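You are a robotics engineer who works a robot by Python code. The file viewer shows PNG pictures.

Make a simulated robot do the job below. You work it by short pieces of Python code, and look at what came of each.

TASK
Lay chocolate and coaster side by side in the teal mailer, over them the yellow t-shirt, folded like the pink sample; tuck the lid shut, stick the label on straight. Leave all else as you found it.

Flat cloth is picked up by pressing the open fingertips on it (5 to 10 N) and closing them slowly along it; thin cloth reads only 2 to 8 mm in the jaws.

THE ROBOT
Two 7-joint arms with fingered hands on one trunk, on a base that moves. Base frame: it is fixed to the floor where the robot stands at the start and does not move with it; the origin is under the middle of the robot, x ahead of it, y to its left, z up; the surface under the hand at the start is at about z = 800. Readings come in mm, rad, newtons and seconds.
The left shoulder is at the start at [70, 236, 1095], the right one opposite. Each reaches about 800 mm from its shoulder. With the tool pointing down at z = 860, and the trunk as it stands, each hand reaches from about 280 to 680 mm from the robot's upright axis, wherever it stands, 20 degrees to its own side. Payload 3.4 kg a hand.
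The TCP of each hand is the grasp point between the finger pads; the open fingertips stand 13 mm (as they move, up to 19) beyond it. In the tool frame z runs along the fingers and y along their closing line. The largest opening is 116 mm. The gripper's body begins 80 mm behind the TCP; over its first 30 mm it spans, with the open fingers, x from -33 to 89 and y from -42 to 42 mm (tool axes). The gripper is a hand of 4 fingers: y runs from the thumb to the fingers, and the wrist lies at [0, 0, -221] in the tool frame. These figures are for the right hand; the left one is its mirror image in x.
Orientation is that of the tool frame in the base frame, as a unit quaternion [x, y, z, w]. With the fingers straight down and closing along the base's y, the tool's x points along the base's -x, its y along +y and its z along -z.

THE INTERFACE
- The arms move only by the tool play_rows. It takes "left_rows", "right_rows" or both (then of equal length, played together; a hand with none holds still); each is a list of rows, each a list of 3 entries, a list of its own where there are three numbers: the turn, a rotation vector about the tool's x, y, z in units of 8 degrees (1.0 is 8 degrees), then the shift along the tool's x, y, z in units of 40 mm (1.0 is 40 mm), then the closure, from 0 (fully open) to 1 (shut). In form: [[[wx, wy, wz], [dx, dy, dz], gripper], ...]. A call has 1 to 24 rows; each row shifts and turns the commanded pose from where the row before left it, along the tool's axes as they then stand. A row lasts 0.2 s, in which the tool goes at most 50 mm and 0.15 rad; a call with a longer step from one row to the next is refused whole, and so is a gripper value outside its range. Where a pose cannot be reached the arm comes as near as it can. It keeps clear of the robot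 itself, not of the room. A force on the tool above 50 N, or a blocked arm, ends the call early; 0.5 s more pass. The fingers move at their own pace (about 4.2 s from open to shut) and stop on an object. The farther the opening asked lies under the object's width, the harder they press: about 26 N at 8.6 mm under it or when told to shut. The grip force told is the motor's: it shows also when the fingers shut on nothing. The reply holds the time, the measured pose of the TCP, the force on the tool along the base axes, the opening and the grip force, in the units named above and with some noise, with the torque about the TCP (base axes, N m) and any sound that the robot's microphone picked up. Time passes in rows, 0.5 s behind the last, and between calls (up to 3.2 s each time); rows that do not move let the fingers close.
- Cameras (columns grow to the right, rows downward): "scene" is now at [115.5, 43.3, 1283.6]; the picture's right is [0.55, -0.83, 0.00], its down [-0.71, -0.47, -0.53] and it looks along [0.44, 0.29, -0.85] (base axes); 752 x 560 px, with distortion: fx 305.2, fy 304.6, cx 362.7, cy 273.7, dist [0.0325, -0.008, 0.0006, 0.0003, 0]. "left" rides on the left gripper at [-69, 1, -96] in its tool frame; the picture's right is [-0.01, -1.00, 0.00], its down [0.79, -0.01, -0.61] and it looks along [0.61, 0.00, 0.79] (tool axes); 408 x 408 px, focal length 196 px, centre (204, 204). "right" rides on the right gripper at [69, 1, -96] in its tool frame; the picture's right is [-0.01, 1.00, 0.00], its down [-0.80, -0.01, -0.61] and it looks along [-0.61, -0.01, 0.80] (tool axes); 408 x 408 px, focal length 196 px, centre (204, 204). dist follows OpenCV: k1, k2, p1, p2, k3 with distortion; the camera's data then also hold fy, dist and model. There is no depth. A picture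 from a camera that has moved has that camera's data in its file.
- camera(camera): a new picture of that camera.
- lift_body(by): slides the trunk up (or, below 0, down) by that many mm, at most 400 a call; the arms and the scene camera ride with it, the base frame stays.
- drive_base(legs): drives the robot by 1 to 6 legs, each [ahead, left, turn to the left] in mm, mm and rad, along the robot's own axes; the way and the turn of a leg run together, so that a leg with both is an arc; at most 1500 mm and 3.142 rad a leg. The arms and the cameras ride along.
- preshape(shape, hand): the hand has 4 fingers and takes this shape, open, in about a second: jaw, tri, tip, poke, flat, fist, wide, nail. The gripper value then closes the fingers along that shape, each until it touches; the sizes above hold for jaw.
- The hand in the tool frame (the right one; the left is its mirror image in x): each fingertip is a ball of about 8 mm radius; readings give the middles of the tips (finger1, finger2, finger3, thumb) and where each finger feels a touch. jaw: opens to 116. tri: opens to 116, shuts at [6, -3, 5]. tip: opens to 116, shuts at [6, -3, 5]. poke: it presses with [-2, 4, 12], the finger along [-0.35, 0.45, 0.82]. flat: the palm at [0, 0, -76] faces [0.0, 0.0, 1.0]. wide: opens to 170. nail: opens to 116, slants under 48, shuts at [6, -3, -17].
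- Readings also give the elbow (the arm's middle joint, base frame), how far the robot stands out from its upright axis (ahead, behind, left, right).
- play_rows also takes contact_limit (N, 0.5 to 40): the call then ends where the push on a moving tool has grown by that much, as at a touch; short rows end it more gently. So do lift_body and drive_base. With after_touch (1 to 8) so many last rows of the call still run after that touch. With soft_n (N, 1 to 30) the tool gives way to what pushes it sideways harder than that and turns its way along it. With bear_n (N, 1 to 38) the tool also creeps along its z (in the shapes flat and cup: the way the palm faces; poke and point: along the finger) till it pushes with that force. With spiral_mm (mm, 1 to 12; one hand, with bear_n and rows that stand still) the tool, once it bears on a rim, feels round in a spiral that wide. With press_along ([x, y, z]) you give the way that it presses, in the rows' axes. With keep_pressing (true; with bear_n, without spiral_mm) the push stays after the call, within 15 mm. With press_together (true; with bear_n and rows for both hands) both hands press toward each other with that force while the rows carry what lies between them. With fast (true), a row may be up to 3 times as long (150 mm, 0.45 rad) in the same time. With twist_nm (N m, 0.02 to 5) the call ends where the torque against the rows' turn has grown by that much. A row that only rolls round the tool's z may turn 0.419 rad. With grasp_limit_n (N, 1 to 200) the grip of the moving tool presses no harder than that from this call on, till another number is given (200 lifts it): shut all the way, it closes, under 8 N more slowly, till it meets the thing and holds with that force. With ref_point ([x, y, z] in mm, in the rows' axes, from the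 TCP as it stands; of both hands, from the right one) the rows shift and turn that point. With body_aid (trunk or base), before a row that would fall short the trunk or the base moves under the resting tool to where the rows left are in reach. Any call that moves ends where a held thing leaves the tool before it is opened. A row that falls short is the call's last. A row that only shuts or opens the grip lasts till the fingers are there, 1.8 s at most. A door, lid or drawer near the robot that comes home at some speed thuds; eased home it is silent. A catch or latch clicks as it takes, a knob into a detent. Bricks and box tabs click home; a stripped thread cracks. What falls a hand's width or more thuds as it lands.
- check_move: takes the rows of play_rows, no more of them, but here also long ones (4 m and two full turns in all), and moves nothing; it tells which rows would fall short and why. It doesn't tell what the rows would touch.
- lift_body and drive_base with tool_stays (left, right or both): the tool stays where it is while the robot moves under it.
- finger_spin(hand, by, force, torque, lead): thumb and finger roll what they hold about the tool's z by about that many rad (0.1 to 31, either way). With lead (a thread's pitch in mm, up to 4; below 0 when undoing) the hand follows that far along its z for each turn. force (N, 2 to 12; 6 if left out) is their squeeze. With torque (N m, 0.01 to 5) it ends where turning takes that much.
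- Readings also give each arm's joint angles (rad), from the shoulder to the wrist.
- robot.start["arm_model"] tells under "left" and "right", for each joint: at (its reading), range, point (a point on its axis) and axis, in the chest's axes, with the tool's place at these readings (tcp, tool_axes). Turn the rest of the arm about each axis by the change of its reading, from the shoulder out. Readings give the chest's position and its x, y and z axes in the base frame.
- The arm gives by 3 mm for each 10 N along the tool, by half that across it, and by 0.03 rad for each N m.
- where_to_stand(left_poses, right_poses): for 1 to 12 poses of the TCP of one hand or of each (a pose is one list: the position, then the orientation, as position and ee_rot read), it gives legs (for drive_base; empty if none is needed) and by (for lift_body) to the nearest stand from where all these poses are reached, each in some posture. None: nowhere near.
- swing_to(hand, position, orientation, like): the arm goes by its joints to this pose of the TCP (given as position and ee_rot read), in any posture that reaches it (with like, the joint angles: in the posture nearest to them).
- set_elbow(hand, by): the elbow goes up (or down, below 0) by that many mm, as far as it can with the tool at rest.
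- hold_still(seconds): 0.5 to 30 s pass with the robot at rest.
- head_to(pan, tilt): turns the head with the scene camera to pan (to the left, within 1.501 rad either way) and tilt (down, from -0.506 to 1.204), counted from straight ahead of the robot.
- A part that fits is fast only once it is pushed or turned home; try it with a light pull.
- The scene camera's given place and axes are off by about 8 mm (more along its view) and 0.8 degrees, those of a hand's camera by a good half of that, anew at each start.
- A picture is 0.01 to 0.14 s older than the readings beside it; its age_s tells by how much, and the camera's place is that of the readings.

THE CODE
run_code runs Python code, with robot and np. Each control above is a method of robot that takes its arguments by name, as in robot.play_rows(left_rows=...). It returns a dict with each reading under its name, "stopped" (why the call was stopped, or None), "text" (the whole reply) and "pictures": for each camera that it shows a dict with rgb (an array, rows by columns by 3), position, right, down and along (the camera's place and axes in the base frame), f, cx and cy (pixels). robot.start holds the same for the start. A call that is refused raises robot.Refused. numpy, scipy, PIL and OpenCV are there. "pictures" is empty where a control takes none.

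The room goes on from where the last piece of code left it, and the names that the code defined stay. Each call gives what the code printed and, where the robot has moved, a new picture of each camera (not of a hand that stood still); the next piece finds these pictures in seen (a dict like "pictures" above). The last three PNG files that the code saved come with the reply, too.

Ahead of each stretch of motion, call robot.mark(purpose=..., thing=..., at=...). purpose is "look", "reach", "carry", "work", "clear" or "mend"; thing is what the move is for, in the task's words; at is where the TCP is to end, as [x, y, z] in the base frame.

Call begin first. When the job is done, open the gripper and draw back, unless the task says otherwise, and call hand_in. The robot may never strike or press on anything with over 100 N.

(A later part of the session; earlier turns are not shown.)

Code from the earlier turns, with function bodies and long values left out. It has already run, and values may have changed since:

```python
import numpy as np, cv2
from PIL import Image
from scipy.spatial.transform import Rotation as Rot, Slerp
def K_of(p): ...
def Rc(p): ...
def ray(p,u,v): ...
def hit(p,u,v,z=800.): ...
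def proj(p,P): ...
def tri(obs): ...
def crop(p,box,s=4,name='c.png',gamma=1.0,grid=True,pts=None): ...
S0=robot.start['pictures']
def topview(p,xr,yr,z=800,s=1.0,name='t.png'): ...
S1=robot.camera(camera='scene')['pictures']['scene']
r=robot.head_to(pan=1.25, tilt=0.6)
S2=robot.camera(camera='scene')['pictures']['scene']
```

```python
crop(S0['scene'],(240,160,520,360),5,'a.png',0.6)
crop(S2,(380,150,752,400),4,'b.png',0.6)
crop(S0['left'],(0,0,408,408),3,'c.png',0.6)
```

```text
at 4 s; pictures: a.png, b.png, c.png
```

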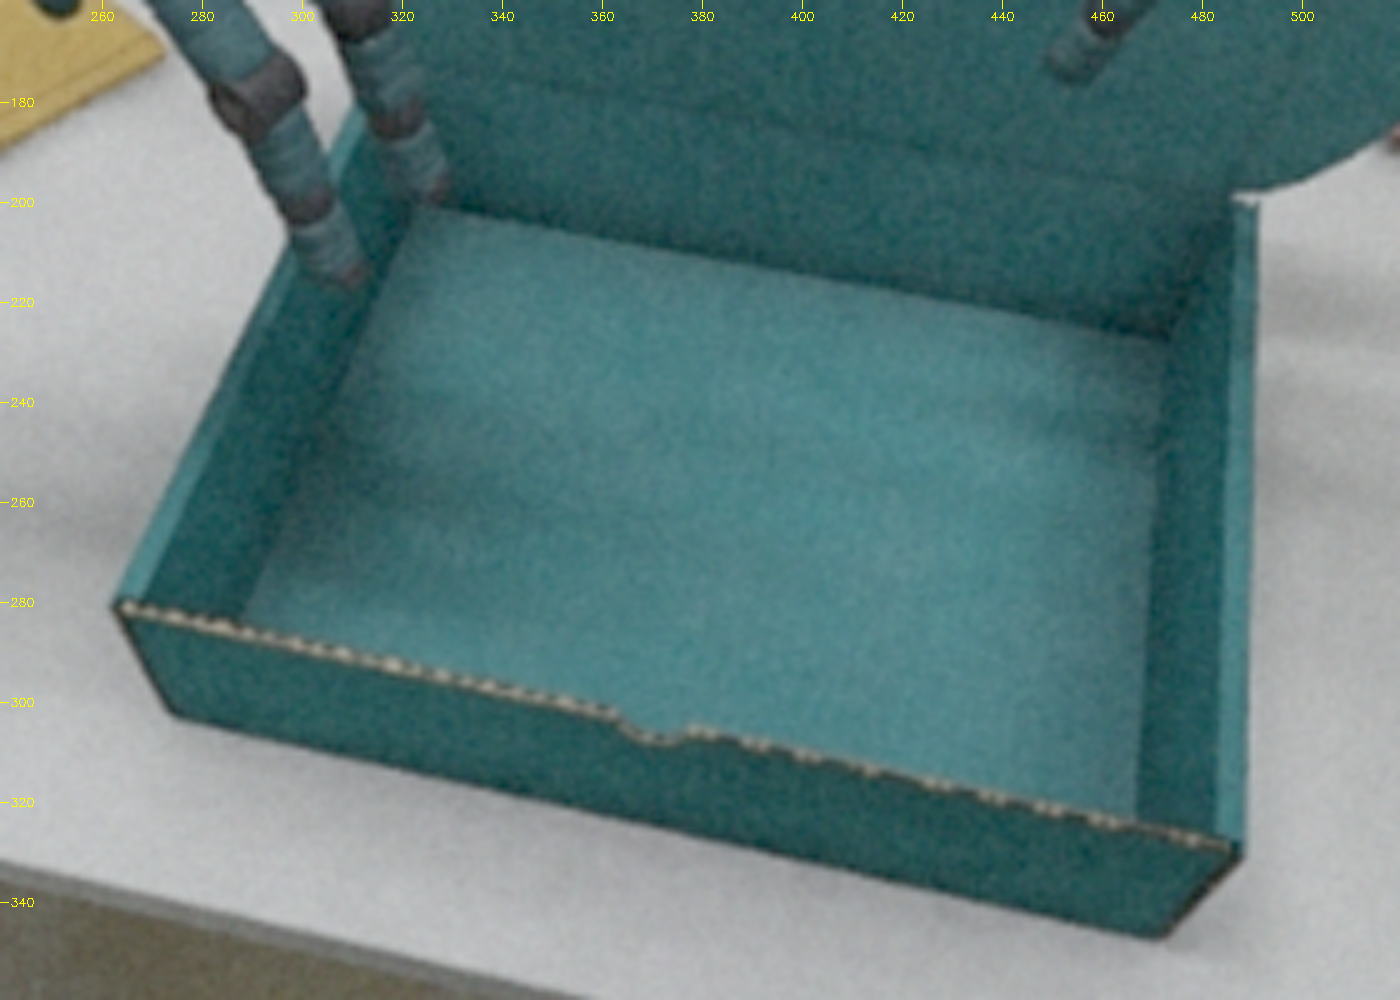

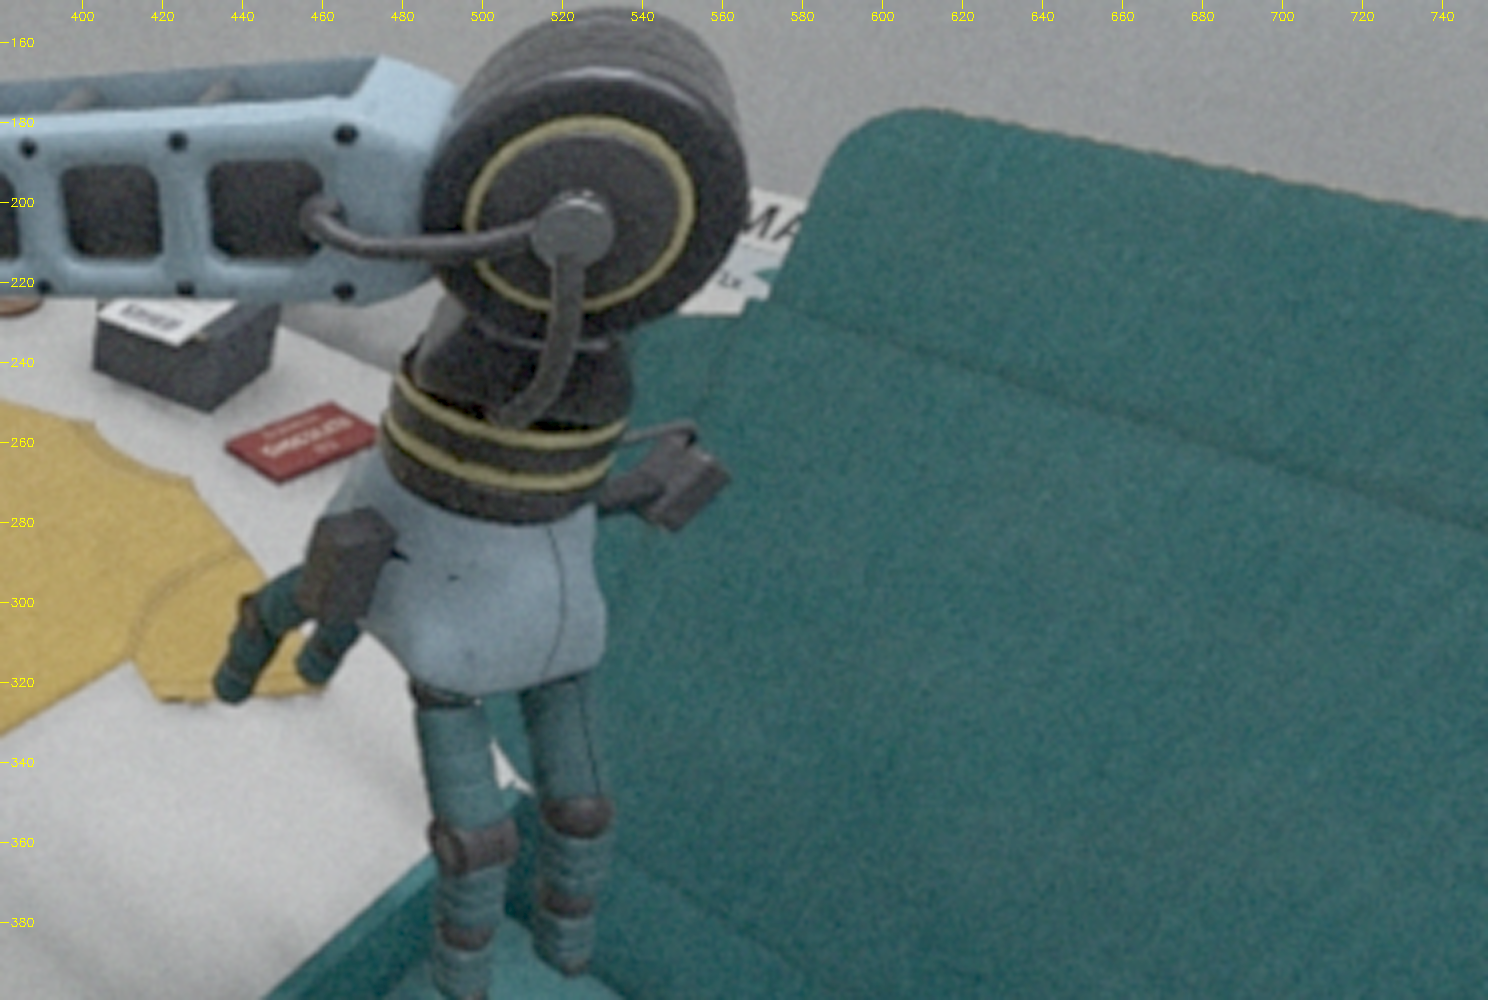

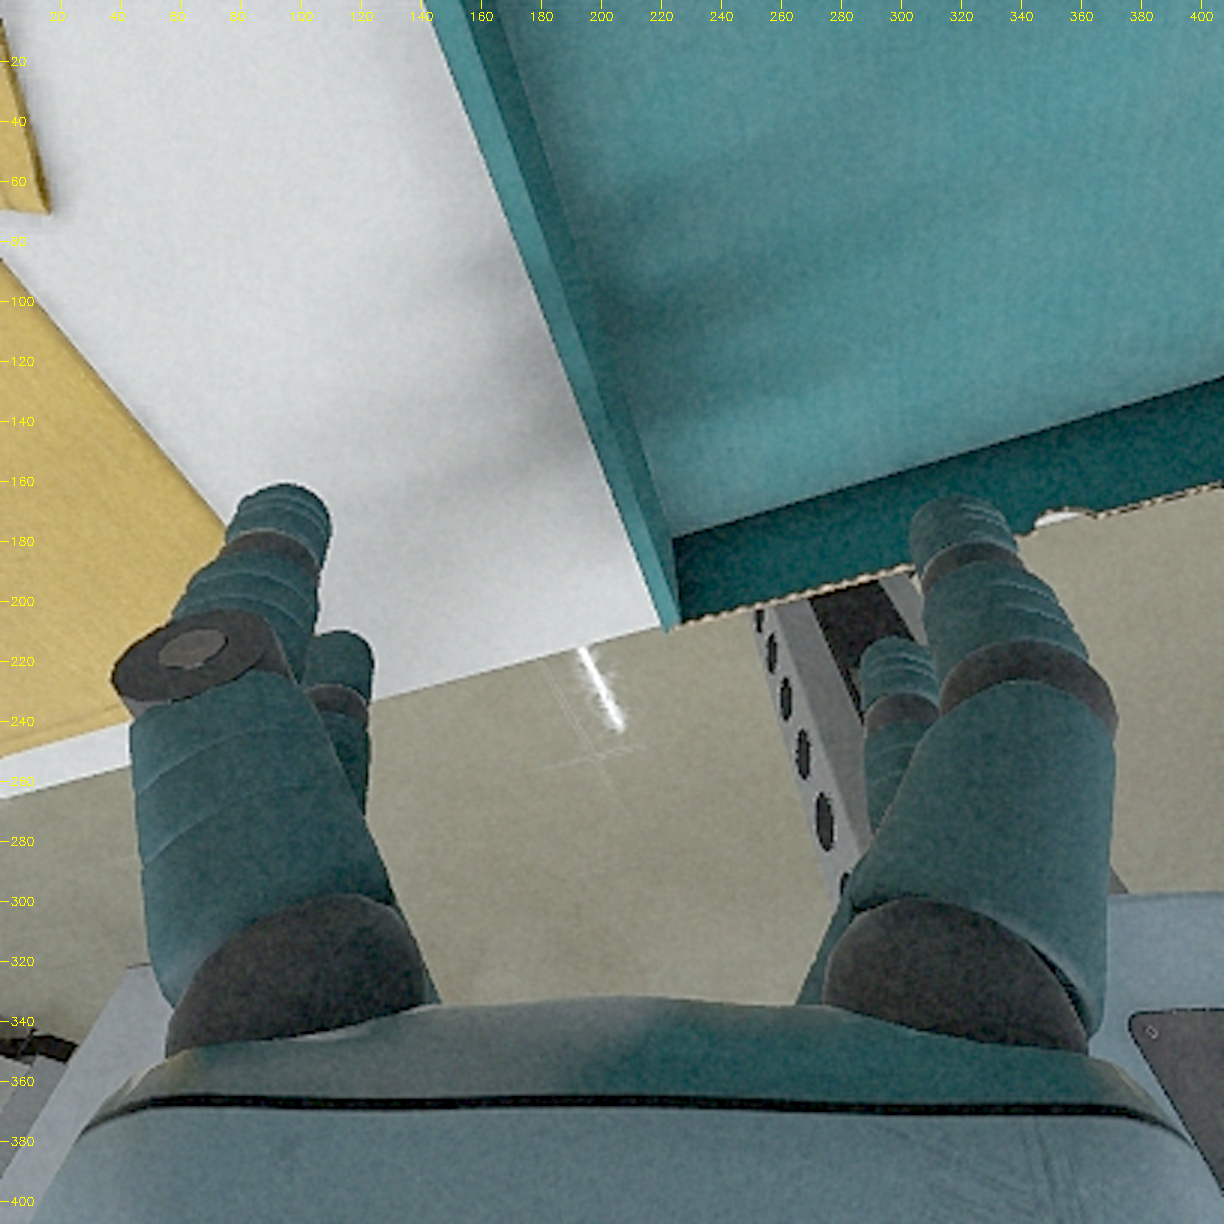

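```python
TH=0.348
RT=Rot.from_euler('z',TH).as_matrix()
def T(P): return np.array(P,float)@RT      # base -> table frame
def B(P): return np.array(P,float)@RT.T    # table frame -> base
s=S0['scene']
X,e=tri([(s,262.3,280.5),(S0['left'],221.5,210),(S2,412.5,429.5)]); print('FL top',T(X),e)
X,e=tri([(s,491,200.5),(S0['right'],214,198),(S1,186,384)]); print('BR top',T(X),e)
X,e=tri([(s,473,227),(S0['right'],216,169)]); print('BR in bottom',T(X),e)
X,e=tri([(s,371,307.5),(S0['left'],354,170.5)]); print('notch',T(X),e)
X,e=tri([(s,233,191.5),(S0['left'],16,70.5)]); print('sleeve corner',T(X),e)
for n,(u,v,z) in dict(FLb=(274,302.5,800),FRb=(472.5,347.5,800),FLt=(262.3,280.5,868),FRt=(488,330,868),BRt=(491,200.5,868),BRin=(473,227,803),coaster=(120,89,808),tabFR=(724,450,800),tabBR=(617,128,800),tabBL=(85,53,800),
   neckL=(176,122,801),neckR=(214,128.5,801),slvLtop=(72.5,134.5,801),slvLbot=(67,160,801),pitL=(86,159,801),shL=(133,126.5,801),slvRtop=(272.5,171,801),slvRbot=(233,191.5,801),pitR=(221.5,185.5,801),
   pinkA=(612,206,800),pinkB=(517,189,800),pinkN1=(620,192,812),pinkN2=(612.5,164,812),pinkC=(600,149,812),pinkD=(576,144.5,812),dispA=(167,105.5,800)).items():
    print(n,T(hit(s,u,v,z)))
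for n,(u,v,z) in dict(c1=(435.5,261,810),c2=(449,269,810),c3=(462,250,810),d1=(431,252,800),d2=(402.5,241,800),d3=(447,235,800),tabFL=(202,244,800)).items():
    print(n,T(hit(S2,u,v,z)))
print('hem',T(hit(S0['left'],42,240)),T(hit(S0['left'],0,251)),'edge',T(hit(S0['left'],0,266)),T(hit(S0['left'],200,214.5)))
print(T(robot.start['left_position']),T(robot.start['right_position']))
```

```text
FL top [317.11 202.88 882.79] [3.356724665080712, 2.352855130304258, 2.836505452123572]
BR top [ 580.53 -131.17  881.52] [3.365929158946246, 2.5415743029158304, 3.667184100356963]
BR in bottom [ 587.83 -126.46  792.49] [2.31402818321054, 2.314028183210465]
notch [317.93  34.32 875.97] [1.027464764222908, 1.0274647642229437]
sleeve corner [542.72 381.46 817.88] [5.8775767642161485, 5.8775767642160135]
FLb [323.39 209.8  800.  ]
FRb [ 322.36 -133.33  800.  ]
FLt [327.34 213.27 868.  ]
FRt [ 325.75 -134.67  868.  ]
BRt [ 590.72 -134.29  868.  ]
BRin [ 578.64 -121.59  803.  ]
coaster [859.91 892.46 808.  ]
tabFR [ 259.52 -463.86  800.  ]
tabBR [1005.56 -464.17  800.  ]
tabBL [1036.27 1152.67  800.  ]
neckL [765.1  664.38 801.  ]
neckR [763.8  554.75 801.  ]
slvLtop [651.86 882.98 801.  ]
slvLbot [564.09 825.55 801.  ]
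pitL [577.98 785.92 801.  ]
shL [719.43 759.63 801.  ]
slvRtop [645.62 344.34 801.  ]
slvRbot [560.77 403.13 801.  ]
pitR [572.26 436.61 801.  ]
pinkA [ 707.36 -403.86  800.  ]
pinkB [ 716.65 -211.71  800.  ]
pinkN1 [ 740.49 -417.21  812.  ]
pinkN2 [ 834.23 -417.98  812.  ]
pinkC [ 885.95 -399.17  812.  ]
pinkD [ 892.08 -346.66  812.  ]
dispA [830.14 731.21 800.  ]
c1 [790.65 554.88 810.  ]
c2 [787.25 499.85 810.  ]
c3 [911.56 545.97 810.  ]
d1 [836.02 611.38 800.  ]
d2 [815.98 725.85 800.  ]
d3 [975.36 657.33 800.  ]
tabFL [ 254.4  1143.03  800.  ]
hem [301.13 604.36 800.  ] [304.8  724.52 800.  ] edge [263.23 777.89 800.  ] [254.42 256.84 800.  ]
[418.87 189.31 992.5 ] [ 502.5  -118.25  991.  ]
at 4 s; pictures: none, as the robot has not moved
```

```python
helpers2 = r'''
from scipy.optimize import least_squares
TH=0.348
RT=Rot.from_euler('z',TH).as_matrix()
def T(P): return np.array(P,float)@RT
def B(P): return np.array(P,float)@RT.T
AM=robot.start['arm_model']
def fk(side,q):
    m=AM[side]; R=np.eye(3); t=np.zeros(3); pts=[]
    for i in range(7):
        a=np.array(m['axis'][i]); a=a/np.linalg.norm(a); p=np.array(m['point'][i])
        pts.append(R@p+t)
        Ri=Rot.from_rotvec(a*(q[i]-m['at'][i])).as_matrix()
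        t=t+R@(p-Ri@p); R=R@Ri
    return R@np.array(m['tcp'])+t, R@np.array(m['tool_axes']).T, np.array(pts)
def ori(zdir,ydir):
    z=np.array(zdir,float); z/=np.linalg.norm(z); y=np.array(ydir,float); y=y-z*(y@z); y/=np.linalg.norm(y)
    return np.stack([np.cross(y,z),y,z],1)
def quat(R): return Rot.from_matrix(R).as_quat()
def poseB(P,R): return list(map(float,B(P)))+list(map(float,quat(RT@R)))
'''
open('/workdir/h2.py','w').write(helpers2); exec(helpers2)
for sd in ('left','right'):
    for q in ([0,0,0,0,0,0,0],):
        p,R,pts=fk(sd,q); print(sd,p,'\n',R,'\n',pts)
for tilt in (0,15,30,45):
    a=np.radians(tilt)
    Rr=ori([np.sin(a),0,-np.cos(a)],[0,1,0]); Rl=ori([np.sin(a),0,-np.cos(a)],[0,-1,0])
    for kw in (dict(right_poses=[poseB([850,520,813],Rr)]),dict(left_poses=[poseB([860,892,813],Rl)]),dict(right_poses=[poseB([850,520,813],Rr)],left_poses=[poseB([860,892,813],Rl)])):
        try:
            w=robot.where_to_stand(**kw); print(tilt,list(kw),w['text'].replace('\n',' | '))
        except Exception as e: print(tilt,e)
```

```text
left [  69.08  235.65 -797.74] 
 [[-0.  1.  0.]
 [ 1.  0.  0.]
 [ 0.  0. -1.]] 
 [[  67.3   167.4     0.5 ]
 [  67.3   234.3     0.6 ]
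 [  67.5   234.47  -81.42]
 [  96.62  234.78 -272.79]
 [  68.12  234.92 -369.94]
 [  68.58  235.33 -576.34]
 [  68.69  235.42 -631.34]]
right [  69.39 -236.36 -798.48] 
 [[-0.  1.  0.]
 [ 1.  0.  0.]
 [ 0.  0. -1.]] 
 [[  67.4  -171.      0.  ]
 [  67.41 -237.9    -0.12]
 [  67.61 -237.72  -82.15]
 [  96.69 -237.3  -273.51]
 [  68.27 -237.13 -370.68]
 [  68.78 -236.85 -577.08]
 [  68.93 -236.68 -632.08]]
0 ['right_poses'] legs: [[0.0, 600.0, 0.0], [0.0, 0.0, 1.047]] | by: 0.0
0 ['left_poses'] legs: [[0.0, 750.0, 0.0]] | by: 0.0
0 ['right_poses', 'left_poses'] legs: [[0.0, 825.0, 0.0], [0.0, 0.0, 0.262]] | by: 0.0
15 ['right_poses'] legs: [[75.0, 600.0, 0.0], [0.0, 0.0, 0.524]] | by: 0.0
15 ['left_poses'] legs: [[75.0, 525.0, 0.0]] | by: 0.0
15 ['right_poses', 'left_poses'] legs: [[0.0, 825.0, 0.0], [0.0, 0.0, 0.262]] | by: -100.0
30 ['right_poses'] legs: [[75.0, 600.0, 0.0], [0.0, 0.0, 0.524]] | by: 0.0
30 ['left_poses'] legs: [[75.0, 525.0, 0.0]] | by: 0.0
30 ['right_poses', 'left_poses'] legs: [[75.0, 600.0, 0.0], [0.0, 0.0, 0.262]] | by: -100.0
45 ['right_poses'] legs: [[75.0, 600.0, 0.0], [0.0, 0.0, 0.262]] | by: 0.0
45 ['left_poses'] legs: [[75.0, 450.0, 0.0]] | by: 0.0
45 ['right_poses', 'left_poses'] legs: [[75.0, 600.0, 0.0], [0.0, 0.0, 0.262]] | by: 0.0
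at 4 s; pictures: scene
```

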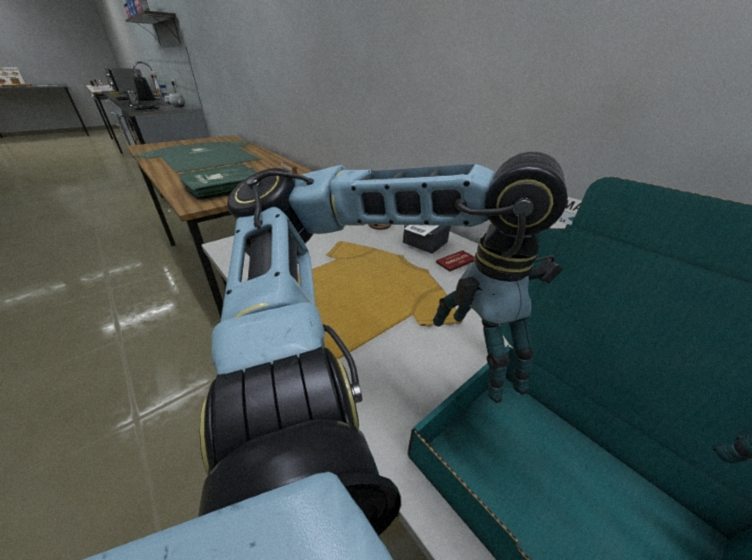

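```python
helpers3 = r'''
ST={'r':None}
def upd(r):
    if 'left_position' in r: ST['r']=r
    return r
def cur(side):
    r=ST['r']; return T(r[side+'_position']), RT.T@Rot.from_quat(r[side+'_ee_rot']).as_matrix()
def basepose():
    x,y,h=ST['r']['robot x, y, heading']; p=T([x,y,0]); return np.array([p[0],p[1],h-TH])
def Rz(d): return Rot.from_euler('z',d,degrees=True).as_matrix()
def Ry(d): return Rot.from_euler('y',d,degrees=True).as_matrix()
def Rx(d): return Rot.from_euler('x',d,degrees=True).as_matrix()
R0=np.diag([-1.,1,-1])   # fingers down, closing along v
def rows_from(p0,Ra,poses,grips):
    rows=[]; p=np.array(p0,float); R=Ra
    for (pn,Rn),g in zip(poses,grips):
        d=R.T@(np.array(pn,float)-p); w=Rot.from_matrix(R.T@Rn).as_rotvec()
        rows.append([[float(x) for x in w/np.radians(8)],[float(x) for x in d/40.],float(np.clip(g,0,1))])
        p=np.array(pn,float); R=Rn
    return rows
def dense(p0,Ra,wps,smooth=True,n=60):
    # polyline through waypoints (corners rounded), densely sampled
    P=[np.array(p0,float)]+[np.array(w[0],float) for w in wps]; Rs=[Ra]+[w[1] for w in wps]
    pts=[];ts=[]
    for i in range(len(P)-1):
        for t in np.linspace(0,1,n,endpoint=False): pts.append(P[i]*(1-t)+P[i+1]*t); ts.append(i+t)
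    pts.append(P[-1]); ts.append(len(P)-1); pts=np.array(pts)
    if smooth and len(P)>2:
        k=n//4; q=pts.copy()
        for i in range(len(pts)):
            kk=min(k,i,len(pts)-1-i); q[i]=pts[i-kk:i+kk+1].mean(0)
        pts=q
    rs=Slerp(np.arange(len(P)),Rot.from_matrix(np.array(Rs)))(ts)
    return pts,rs
def need(pts,rs,vmm,vr):
    dl=np.linalg.norm(np.diff(pts,axis=0),axis=1); da=(rs[:-1].inv()*rs[1:]).magnitude()
    return np.concatenate([[0],np.cumsum(np.maximum(dl/vmm,da/vr)+1e-9)])
def ease(N):
    if N<=3: return np.arange(1,N+1)/N
    w=np.ones(N); w[0]=w[-1]=0.5
    if N>=8: w[0]=w[-1]=0.35; w[1]=w[-2]=0.75
    return np.cumsum(w)/w.sum()
def nrows(c):
    N=max(1,int(np.ceil(c)))
    while np.max(np.diff(np.concatenate([[0],ease(N)])))*c>1.0001: N+=1
    return N
def sample(pts,rs,c,N):
    s=ease(N)*c[-1]; s=np.minimum(s,c[-1])
    P=np.stack([np.interp(s,c,pts[:,k]) for k in range(3)],1); R=Slerp(c,rs)(s).as_matrix()
    return list(zip(P,R))
G={'left':0.,'right':0.}
def plan(left=None,right=None,gl=None,gr=None,vmm=45,vr=0.14,smooth=True,start=None,N=None):
    D={}
    for sd,w in (('left',left),('right',right)):
        if w is None: continue
        p0,Ra=(start or {}).get(sd) or cur(sd); pts,rs=dense(p0,Ra,w,smooth); D[sd]=(p0,Ra,pts,rs,need(pts,rs,vmm,vr))
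    N=max([nrows(d[4][-1]) for d in D.values()]+[N or 1])
    out={}
    for sd,(p0,Ra,pts,rs,c) in D.items():
        g={'left':gl,'right':gr}[sd]; g=G[sd] if g is None else g
        gs=[g]*N if np.isscalar(g) else list(np.interp(np.linspace(0,1,N),np.linspace(0,1,len(g)),g))
        out[sd+'_rows']=rows_from(p0,Ra,sample(pts,rs,c,N),gs)
    return out
def brief(r):
    print('t',r.get('t'),'stopped',r.get('stopped'),'base',basepose(),'chest z',ST['r']['chest position'][2])
    for sd in ('left','right'):
        p,R=cur(sd); q=ST['r']
        print(' ',sd,p,'z',R[:,2],'y',R[:,1],'F',T(q[sd+'_contact_force']),'w',q[sd+'_grip_width'],'gf',q[sd+'_finger_force'],'q',q[sd+'_joint angles'],'elb',T(q[sd+'_elbow']).round())
    known=('t:','left_position','left_ee','left_contact_force','left_moment','left_grip_w','left_finger_f','left_shape','left_fingertips','left_joint','left_elbow','trunk travel','robot x','stands out','chest ','head pan')
    for l in r['text'].split('\n'):
        if not l.replace('right_','left_').startswith(known): print('   >',l)
def play(rows,quiet=False,**kw):
    N=len(list(rows.values())[0]); r=None
    for i in range(0,N,24):
        r=upd(robot.play_rows(**{k:v[i:i+24] for k,v in rows.items()},**kw))
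        for k,v in rows.items(): G[k[:-5]]=v[min(N,i+24)-1][2]
        if r['stopped']: break
    if not quiet: brief(r)
    return r
def chk(rows):
    N=len(list(rows.values())[0])
    if N>24:
        # merge rows in pairs
        m=int(np.ceil(N/24)); new={}
        for k,v in rows.items():
            o=[]
            for i in range(0,N,m):
                R=np.eye(3);p=np.zeros(3)
                for w,d,g in v[i:i+m]:
                    p=p+R@np.array(d); R=R@Rot.from_rotvec(np.array(w)*np.radians(8)).as_matrix()
                o.append([list(map(float,Rot.from_matrix(R).as_rotvec()/np.radians(8))),list(map(float,p)),g])
            new[k]=o
        rows=new
    r=robot.check_move(**rows); print(N,'rows:',r['text'])
    return r
def mark(purpose,thing,at): robot.mark(purpose=purpose,thing=thing,at=[float(round(x)) for x in B(at)])
def snap(c='scene',n=1):
    ps=[robot.camera(camera=c)['pictures'][c] for i in range(n)]
    p=dict(ps[0]); p['rgb']=np.mean([q['rgb'] for q in ps],0).round().astype(np.uint8); p['state']=ST['r']; p['name']=c
    return p
def ik(side,P,R,base,cz,q0,wq=0.02):
    Rb=Rot.from_euler('z',base[2]).as_matrix(); Pc=Rb.T@(np.array(P,float)-np.array([base[0],base[1],cz])); Rcq=Rb.T@R
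    rg=np.array(AM[side]['range']); q0=np.clip(np.array(q0,float),rg[:,0]+.03,rg[:,1]-.03)
    def f(q):
        p,Rq,_=fk(side,q); return np.concatenate([(p-Pc)/20,Rot.from_matrix(Rq.T@Rcq).as_rotvec()*10,wq*(q-q0)])
    s=least_squares(f,q0,bounds=(rg[:,0]+.02,rg[:,1]-.02)); p,Rq,pts=fk(side,s.x)
    return s.x,np.linalg.norm(p-Pc),np.degrees(Rot.from_matrix(Rq.T@Rcq).magnitude()),pts@Rb.T+np.array([base[0],base[1],cz])
'''
open('/workdir/h3.py','w').write(helpers3); exec(helpers3)
upd(r); print(r.keys()); brief(r)
for yaw in (-20,0,20):
    rows=plan(right=[([430,-300,1000],Rz(yaw)@R0)])
    c=chk(rows); print(c.keys())
    print(ik('right',[430,-300,1000],Rz(yaw)@R0,basepose(),1095,r['right_joint angles'])[:3])
```

```text
dict_keys(['stopped', 'text', 't', 'left_position', 'left_ee_rot', 'left_contact_force', 'left_moment', 'left_grip_width', 'left_finger_force', 'left_shape', 'left_fingertips', 'left_joint angles', 'left_elbow', 'right_position', 'right_ee_rot', 'right_contact_force', 'right_moment', 'right_grip_width', 'right_finger_force', 'right_shape', 'right_fingertips', 'right_joint angles', 'right_elbow', 'trunk travel left (down, up)', 'robot x, y, heading', 'stands out', 'chest position', 'chest axes', 'head pan, tilt', 'pictures'])
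t 3.8 stopped None base [ 4.11 -1.28 -0.35] chest z 1095.1
  left [418.33 189.29 992.8 ] z [-0.01  0.   -1.  ] y [ 0.34  0.94 -0.  ] F [ 0.1   0.28 -0.2 ] w 115.9 gf 0.1 q [0.038, 1.726, 0.353, 2.276, -1.192, 1.763, -0.806] elb [ 262.  442. 1148.]
  right [ 502.81 -118.26  990.9 ] z [-0. -0. -1.] y [ 0.34  0.94 -0.  ] F [-0.21  0.29  0.  ] w 115.9 gf 0.1 q [1.929, -0.099, -1.742, 0.916, -1.166, 1.628, 2.567] elb [ 243. -281. 1185.]
6 rows: every row is in reach
right fingertips at the last pose, as now bent (base frame): [[486.0, -71.0, 995.0], [524.0, -71.0, 996.0], [524.0, -203.0, 995.0], [486.0, -203.0, 995.0]]
dict_keys(['stopped', 'text', 'every row is in reach', 'right fingertips at the last pose, as now bent (base frame)', 'pictures'])
(array([ 2.  ,  0.55, -1.78,  1.49, -1.21,  1.63,  2.48]), np.float64(0.0008588170566126257), np.float64(0.000269936006608056))
6 rows: every row is in reach
right fingertips at the last pose, as now bent (base frame): [[465.0, -81.0, 995.0], [500.0, -68.0, 995.0], [545.0, -192.0, 995.0], [510.0, -205.0, 995.0]]
dict_keys(['stopped', 'text', 'every row is in reach', 'right fingertips at the last pose, as now bent (base frame)', 'pictures'])
(array([ 1.98,  0.56, -1.75,  1.49, -1.23,  1.65,  2.14]), np.float64(0.0007726601052752059), np.float64(0.00025921135732522916))
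6 rows: every row is in reach
right fingertips at the last pose, as now bent (base frame): [[448.0, -98.0, 995.0], [477.0, -74.0, 995.0], [562.0, -175.0, 995.0], [533.0, -200.0, 995.0]]
dict_keys(['stopped', 'text', 'every row is in reach', 'right fingertips at the last pose, as now bent (base frame)', 'pictures'])
(array([ 1.96,  0.56, -1.72,  1.49, -1.25,  1.66,  1.79]), np.float64(0.0007248731359173505), np.float64(0.00028067014147242796))
at 4 s; pictures: scene
```

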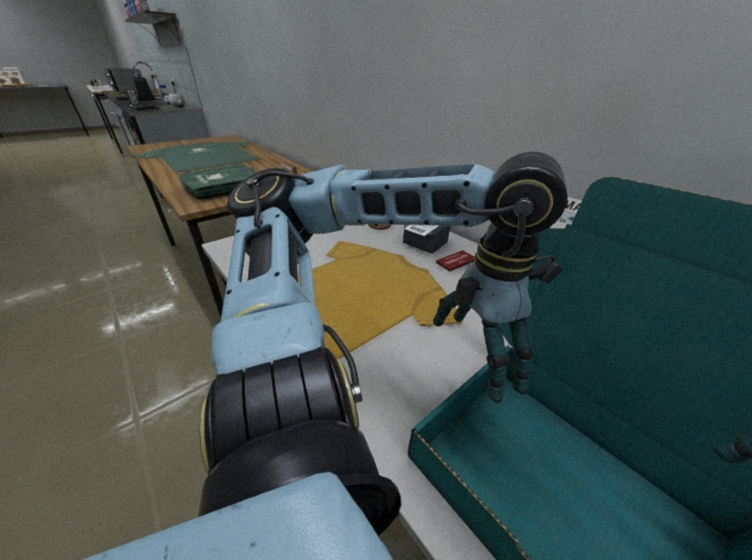

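```python
mark("look","pink sample",[530,-320,1000])
rows=plan(right=[([530,-320,1000],R0)])
r=play(rows)
P1=snap('right',4)
crop(P1,(100,140,310,330),6,'a.png',0.8)
```

```text
t 5.7 stopped None base [ 4.11 -1.28 -0.35] chest z 1095.1
  left [418.42 189.26 992.9 ] z [-0.  0. -1.] y [ 0.34  0.94 -0.  ] F [-0.42 -0.27 -0.3 ] w 115.9 gf 0.1 q [0.042, 1.721, 0.353, 2.276, -1.194, 1.766, -0.808] elb [ 262.  442. 1147.]
  right [ 529.09 -320.01 1000.5 ] z [ 0.  0. -1.] y [0. 1. 0.] F [-0.33  0.86  0.1 ] w 115.9 gf 0.0 q [1.88, 0.168, -1.766, 0.719, -1.26, 1.703, 1.766] elb [ 226. -352. 1173.]
   > right joints allow a turn about the tool's z of: [1.222, -4.712]
at 6 s; pictures: scene, right, a.png
```

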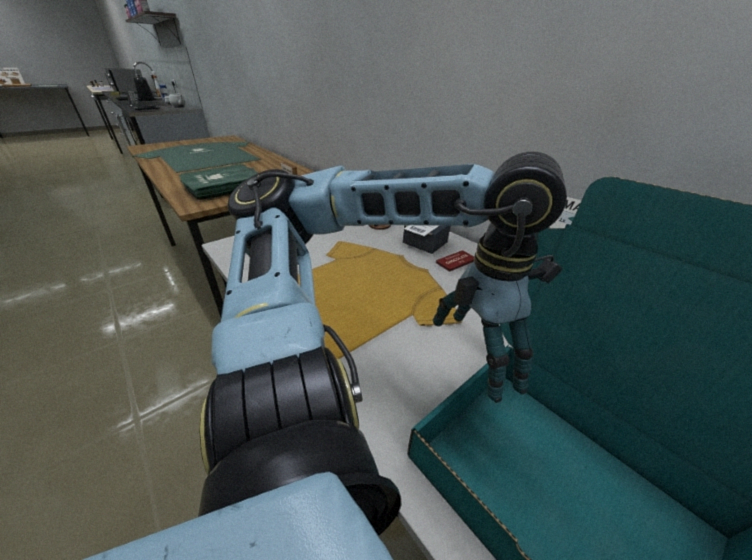

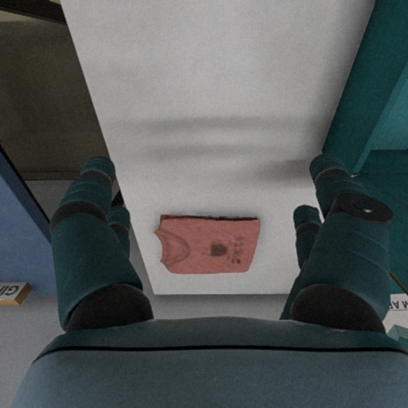

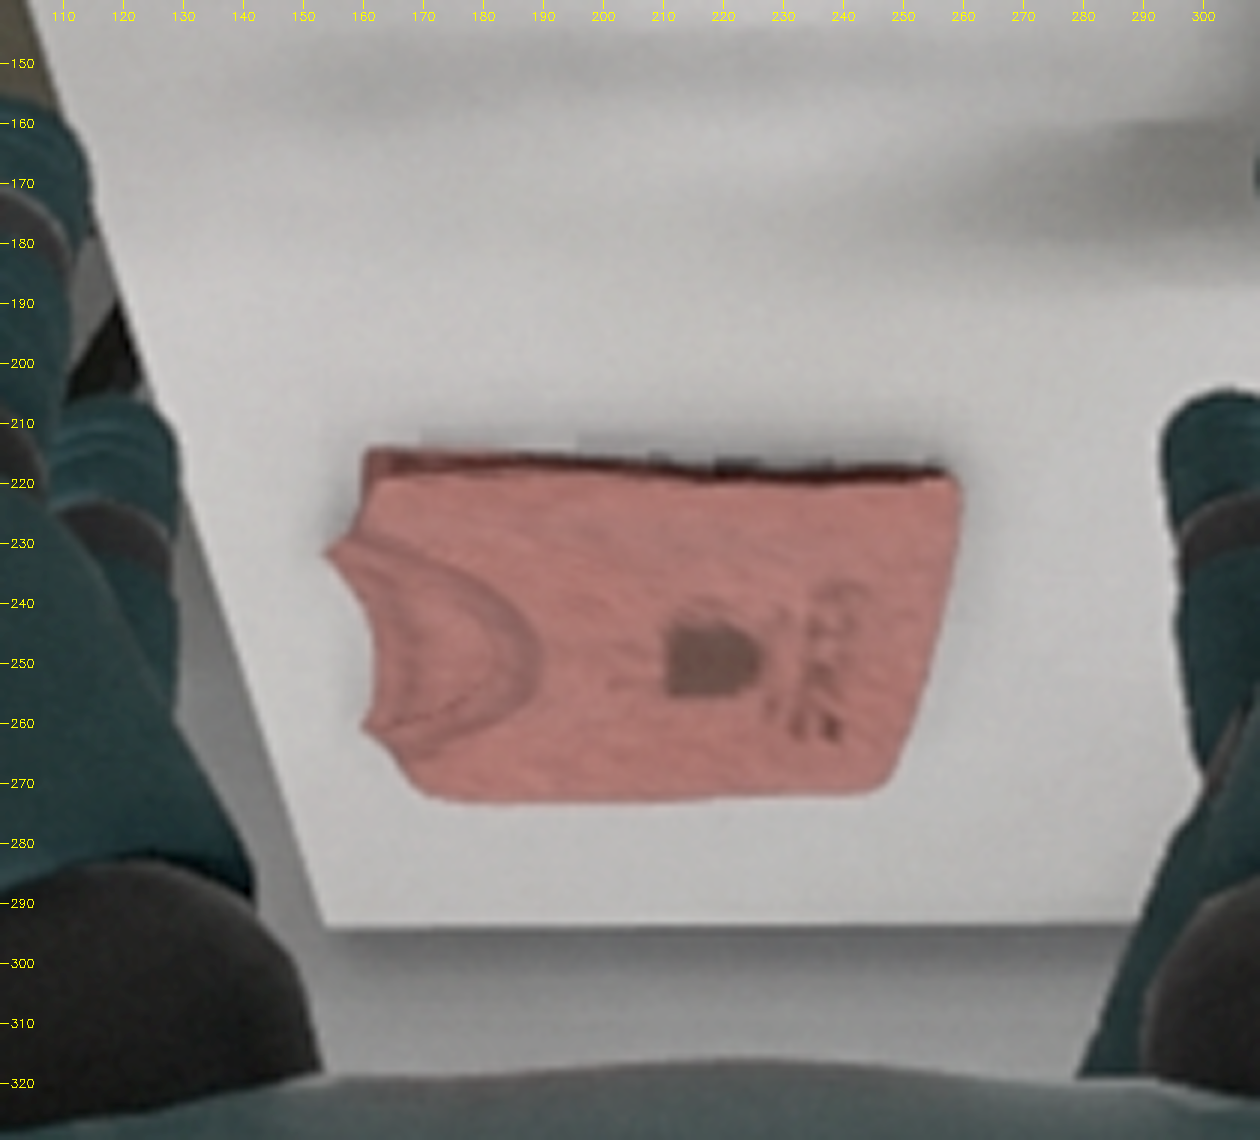

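```python
for n,(u,v,z) in dict(A=(160.5,214.5,800),A2=(163,219.5,815),Bc=(259.5,220,815),C=(248,271,812),D=(171,272,812),N1=(153.5,231.5,815),N2=(159.5,260.5,815),tBR=(153.5,294,800),tB=(288,293,800),tR=(60,0,800)).items():
    print(n,T(hit(P1,u,v,z)))
s=S0['scene']
print(T(tri([(s,620,192),(P1,153.5,231.5),(S1,282,302)])[0]),T(tri([(s,612.5,164),(P1,159.5,260.5),(S1,263,288)])[0]),T(tri([(s,617,128),(P1,153.5,294)])[0]))
crop(P1,(280,0,408,408),4,'a.png',0.6)
crop(P1,(140,200,280,290),9,'b.png',1.0)
crop(S1,(0,180,300,560),3,'c.png',0.6)
```

```text
A [ 712.27 -408.08  800.  ]
A2 [ 712.26 -400.64  815.  ]
Bc [ 716.1  -213.83  815.  ]
C [ 889.18 -213.8   812.  ]
D [ 890.45 -405.74  812.  ]
N1 [ 744.6  -424.43  815.  ]
N2 [ 839.72 -426.39  815.  ]
tBR [1018.54 -473.38  800.  ]
tB [1019.51  -77.72  800.  ]
tR [ 412.32 -471.25  800.  ]
[ 761.94 -428.87  799.97] [ 866.27 -431.94  796.52] [1031.14 -477.07  789.65]
at 6 s; pictures: a.png, b.png, c.png
```

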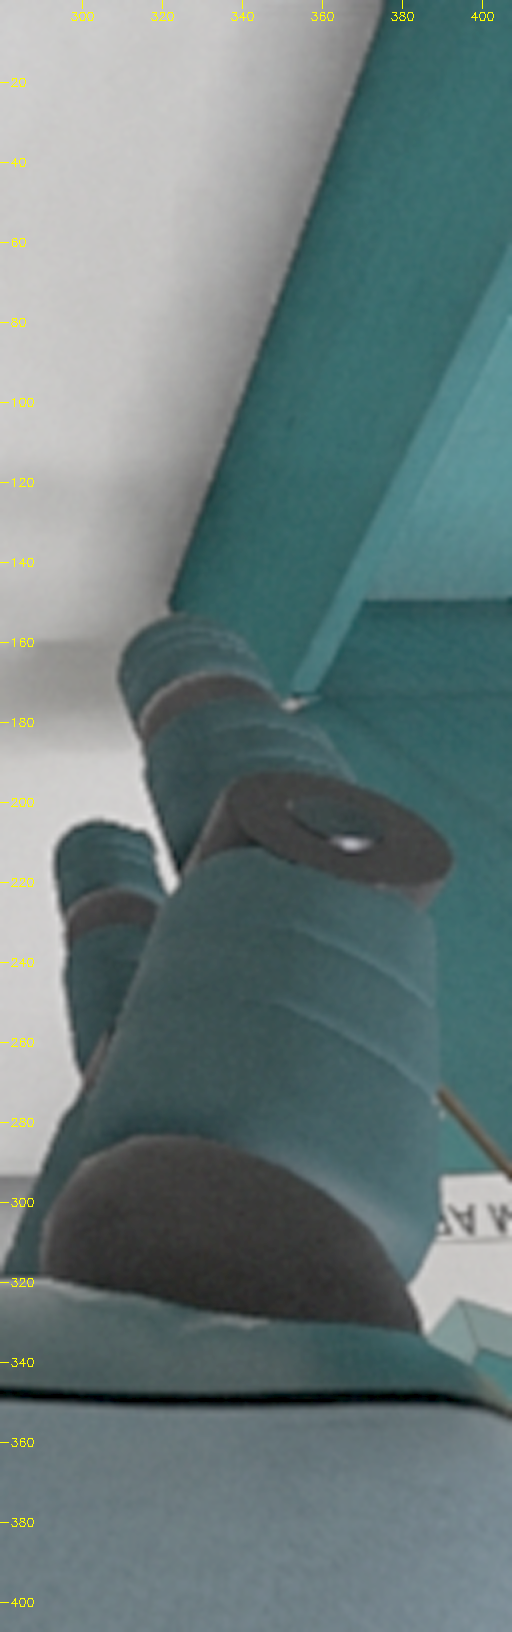

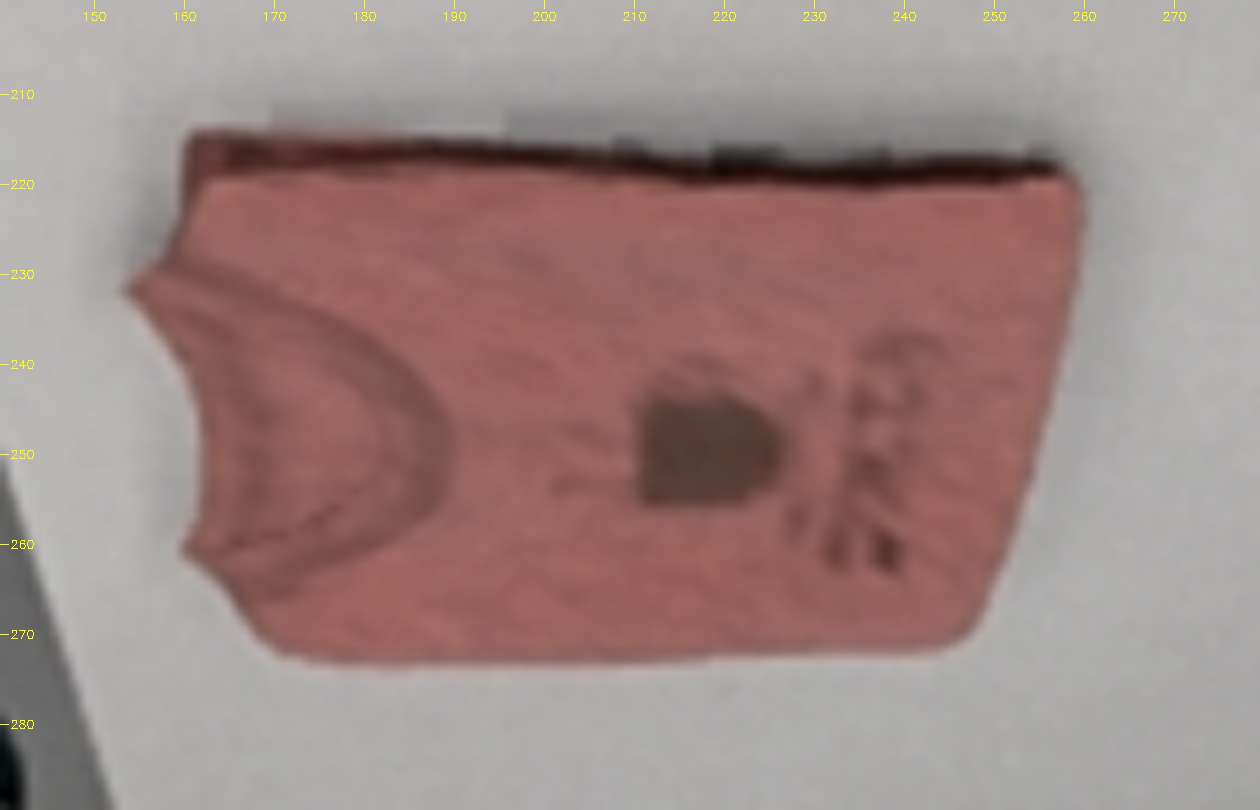

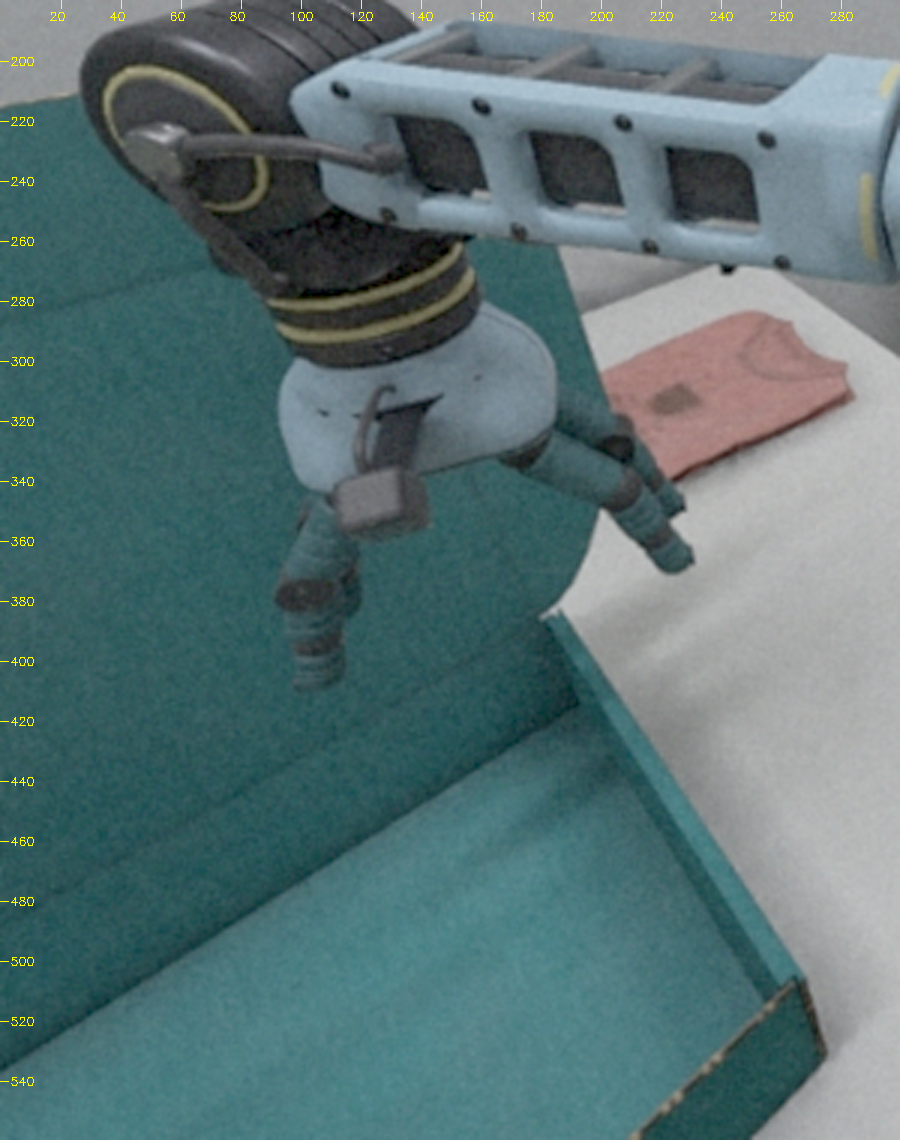

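```python
helpers4 = r'''
def rel(P,yaw=0,R=None,bp=None):
    b=basepose() if bp is None else bp; Rb=Rot.from_euler('z',b[2]).as_matrix()
    return Rb@np.array(P,float)+np.array([b[0],b[1],0]), Rb@Rz(yaw)@(R0 if R is None else R)
def twist(a,b):
    d=Rot.from_euler('z',-a[2]).apply([b[0]-a[0],b[1]-a[1],0])[:2]; w=b[2]-a[2]
    if abs(w)>1e-4:
        V=np.array([[np.sin(w),-(1-np.cos(w))],[1-np.cos(w),np.sin(w)]])/w; d=np.linalg.solve(V,d)
    return [float(d[0]),float(d[1]),float(w)]
def drive(*ps,**kw):
    a=basepose(); legs=[]
    for b in ps: legs.append(twist(a,b)); a=b
    r=upd(robot.drive_base(legs=legs,**kw)); brief(r); return r
def topT(p,ur,vr,z=800,s=1.0,name='t.png',gamma=1.0,step=50):
    us=np.arange(ur[1],ur[0],-1/s); vs=np.arange(vr[1],vr[0],-1/s)
    U,V=np.meshgrid(us,vs,indexing='ij')
    uv=proj(p,B(np.stack([U.ravel(),V.ravel(),np.full(U.size,z)],1))).astype(np.float32)
    im=cv2.remap(p['rgb'],uv[:,0].reshape(U.shape),uv[:,1].reshape(U.shape),cv2.INTER_CUBIC)
    if gamma!=1: im=(255*(im/255.)**gamma).astype(np.uint8)
    raw=im.copy(); ov=im.copy()
    for x in range(int(np.ceil(ur[0]/step))*step,int(ur[1]),step):
        r=int((ur[1]-x)*s); cv2.line(ov,(0,r),(im.shape[1],r),(0,80,255),1)
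    for y in range(int(np.ceil(vr[0]/step))*step,int(vr[1]),step):
        c=int((vr[1]-y)*s); cv2.line(ov,(c,0),(c,im.shape[0]),(0,80,255),1)
    im=cv2.addWeighted(im,0.65,ov,0.35,0)
    for x in range(int(np.ceil(ur[0]/step))*step,int(ur[1]),step): cv2.putText(im,str(x),(2,int((ur[1]-x)*s)-2),0,0.45,(255,0,0),1)
    for y in range(int(np.ceil(vr[0]/step))*step,int(vr[1]),step): cv2.putText(im,str(y),(int((vr[1]-y)*s)+2,12),0,0.45,(255,0,0),1)
    if name: Image.fromarray(im).save(name)
    return raw
'''
open('/workdir/h4.py','w').write(helpers4); exec(helpers4)
rows=plan(left=[rel([390,290,975],33)],right=[rel([420,-270,975],0)])
chk(rows)
mark("reach","chocolate and coaster",[440,430,975])
r=play(rows)
L1=snap('left',2)
r=drive([5,200,0],[20,700,0])
```

```text
7 rows: every row is in reach
left fingertips at the last pose, as now bent (base frame): [[373.0, 356.0, 970.0], [341.0, 335.0, 970.0], [413.0, 224.0, 970.0], [445.0, 245.0, 970.0]]
right fingertips at the last pose, as now bent (base frame): [[405.0, -205.0, 969.0], [443.0, -204.0, 970.0], [443.0, -336.0, 970.0], [405.0, -337.0, 970.0]]
t 8.7 stopped None base [ 4.11 -1.28 -0.35] chest z 1095.4
  left [468.08 138.48 975.3 ] z [-0. -0. -1.] y [-0.22  0.97 -0.  ] F [-0.19  0.07 -0.5 ] w 115.9 gf 0.1 q [-0.295, 2.136, 0.445, 2.089, -1.052, 1.388, -0.316] elb [ 289.  385. 1238.]
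  right [ 306.28 -398.75  975.  ] z [ 0.01 -0.   -1.  ] y [ 0.34  0.94 -0.  ] F [ 0.06 -0.13  0.2 ] w 115.9 gf 0.0 q [2.08, 1.138, -1.831, 1.976, -1.302, 1.672, 2.393] elb [  23. -511. 1157.]
   > left joints allow a turn about the tool's z of: [2.793, -3.491]
   > right joints allow a turn about the tool's z of: [0.524, -5.411]
t 12.7 stopped None base [ 13.48 696.66   0.  ] chest z 1095.4
  left [407.61 986.11 974.7 ] z [ 0.   -0.01 -1.  ] y [-0.55  0.84 -0.01] F [ 0.03  0.09 -0.3 ] w 115.9 gf 0.1 q [-0.295, 2.138, 0.447, 2.089, -1.051, 1.386, -0.314] elb [ 155. 1154. 1238.]
  right [440.35 425.65 974.9 ] z [ 0. -0. -1.] y [-0.  1. -0.] F [-0.28  0.1  -0.2 ] w 115.9 gf 0.0 q [2.08, 1.14, -1.833, 1.974, -1.304, 1.672, 2.389] elb [ 212.  221. 1157.]
at 13 s; pictures: scene, right, left
```

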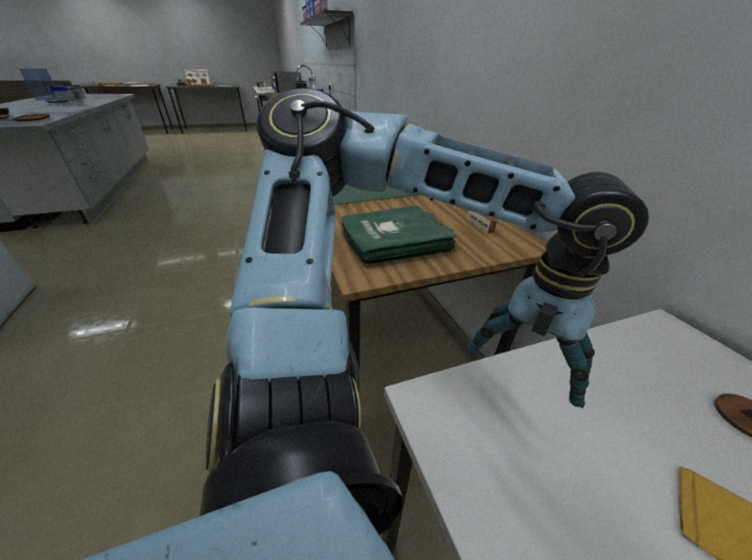

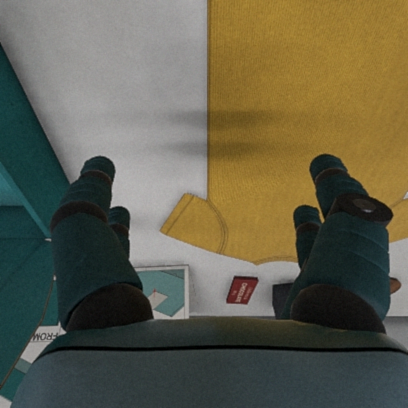

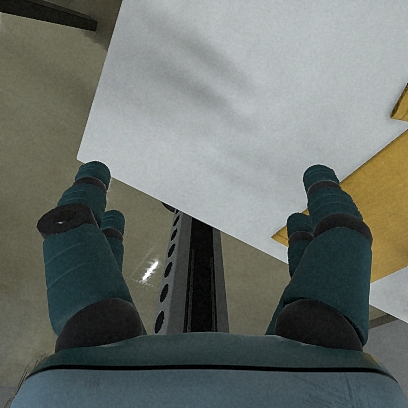

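```python
mark("look","chocolate and coaster",[440,426,975])
r=upd(robot.head_to(pan=-0.1, tilt=0.8))
S3=snap('scene',4); R3=snap('right',3); L3=snap('left',3)
crop(S3,(0,0,752,560),2,'a.png',0.8)
crop(L1,(0,100,408,408),3,'b.png',0.6)
```

```text
at 15 s; pictures: scene, a.png, b.png
```

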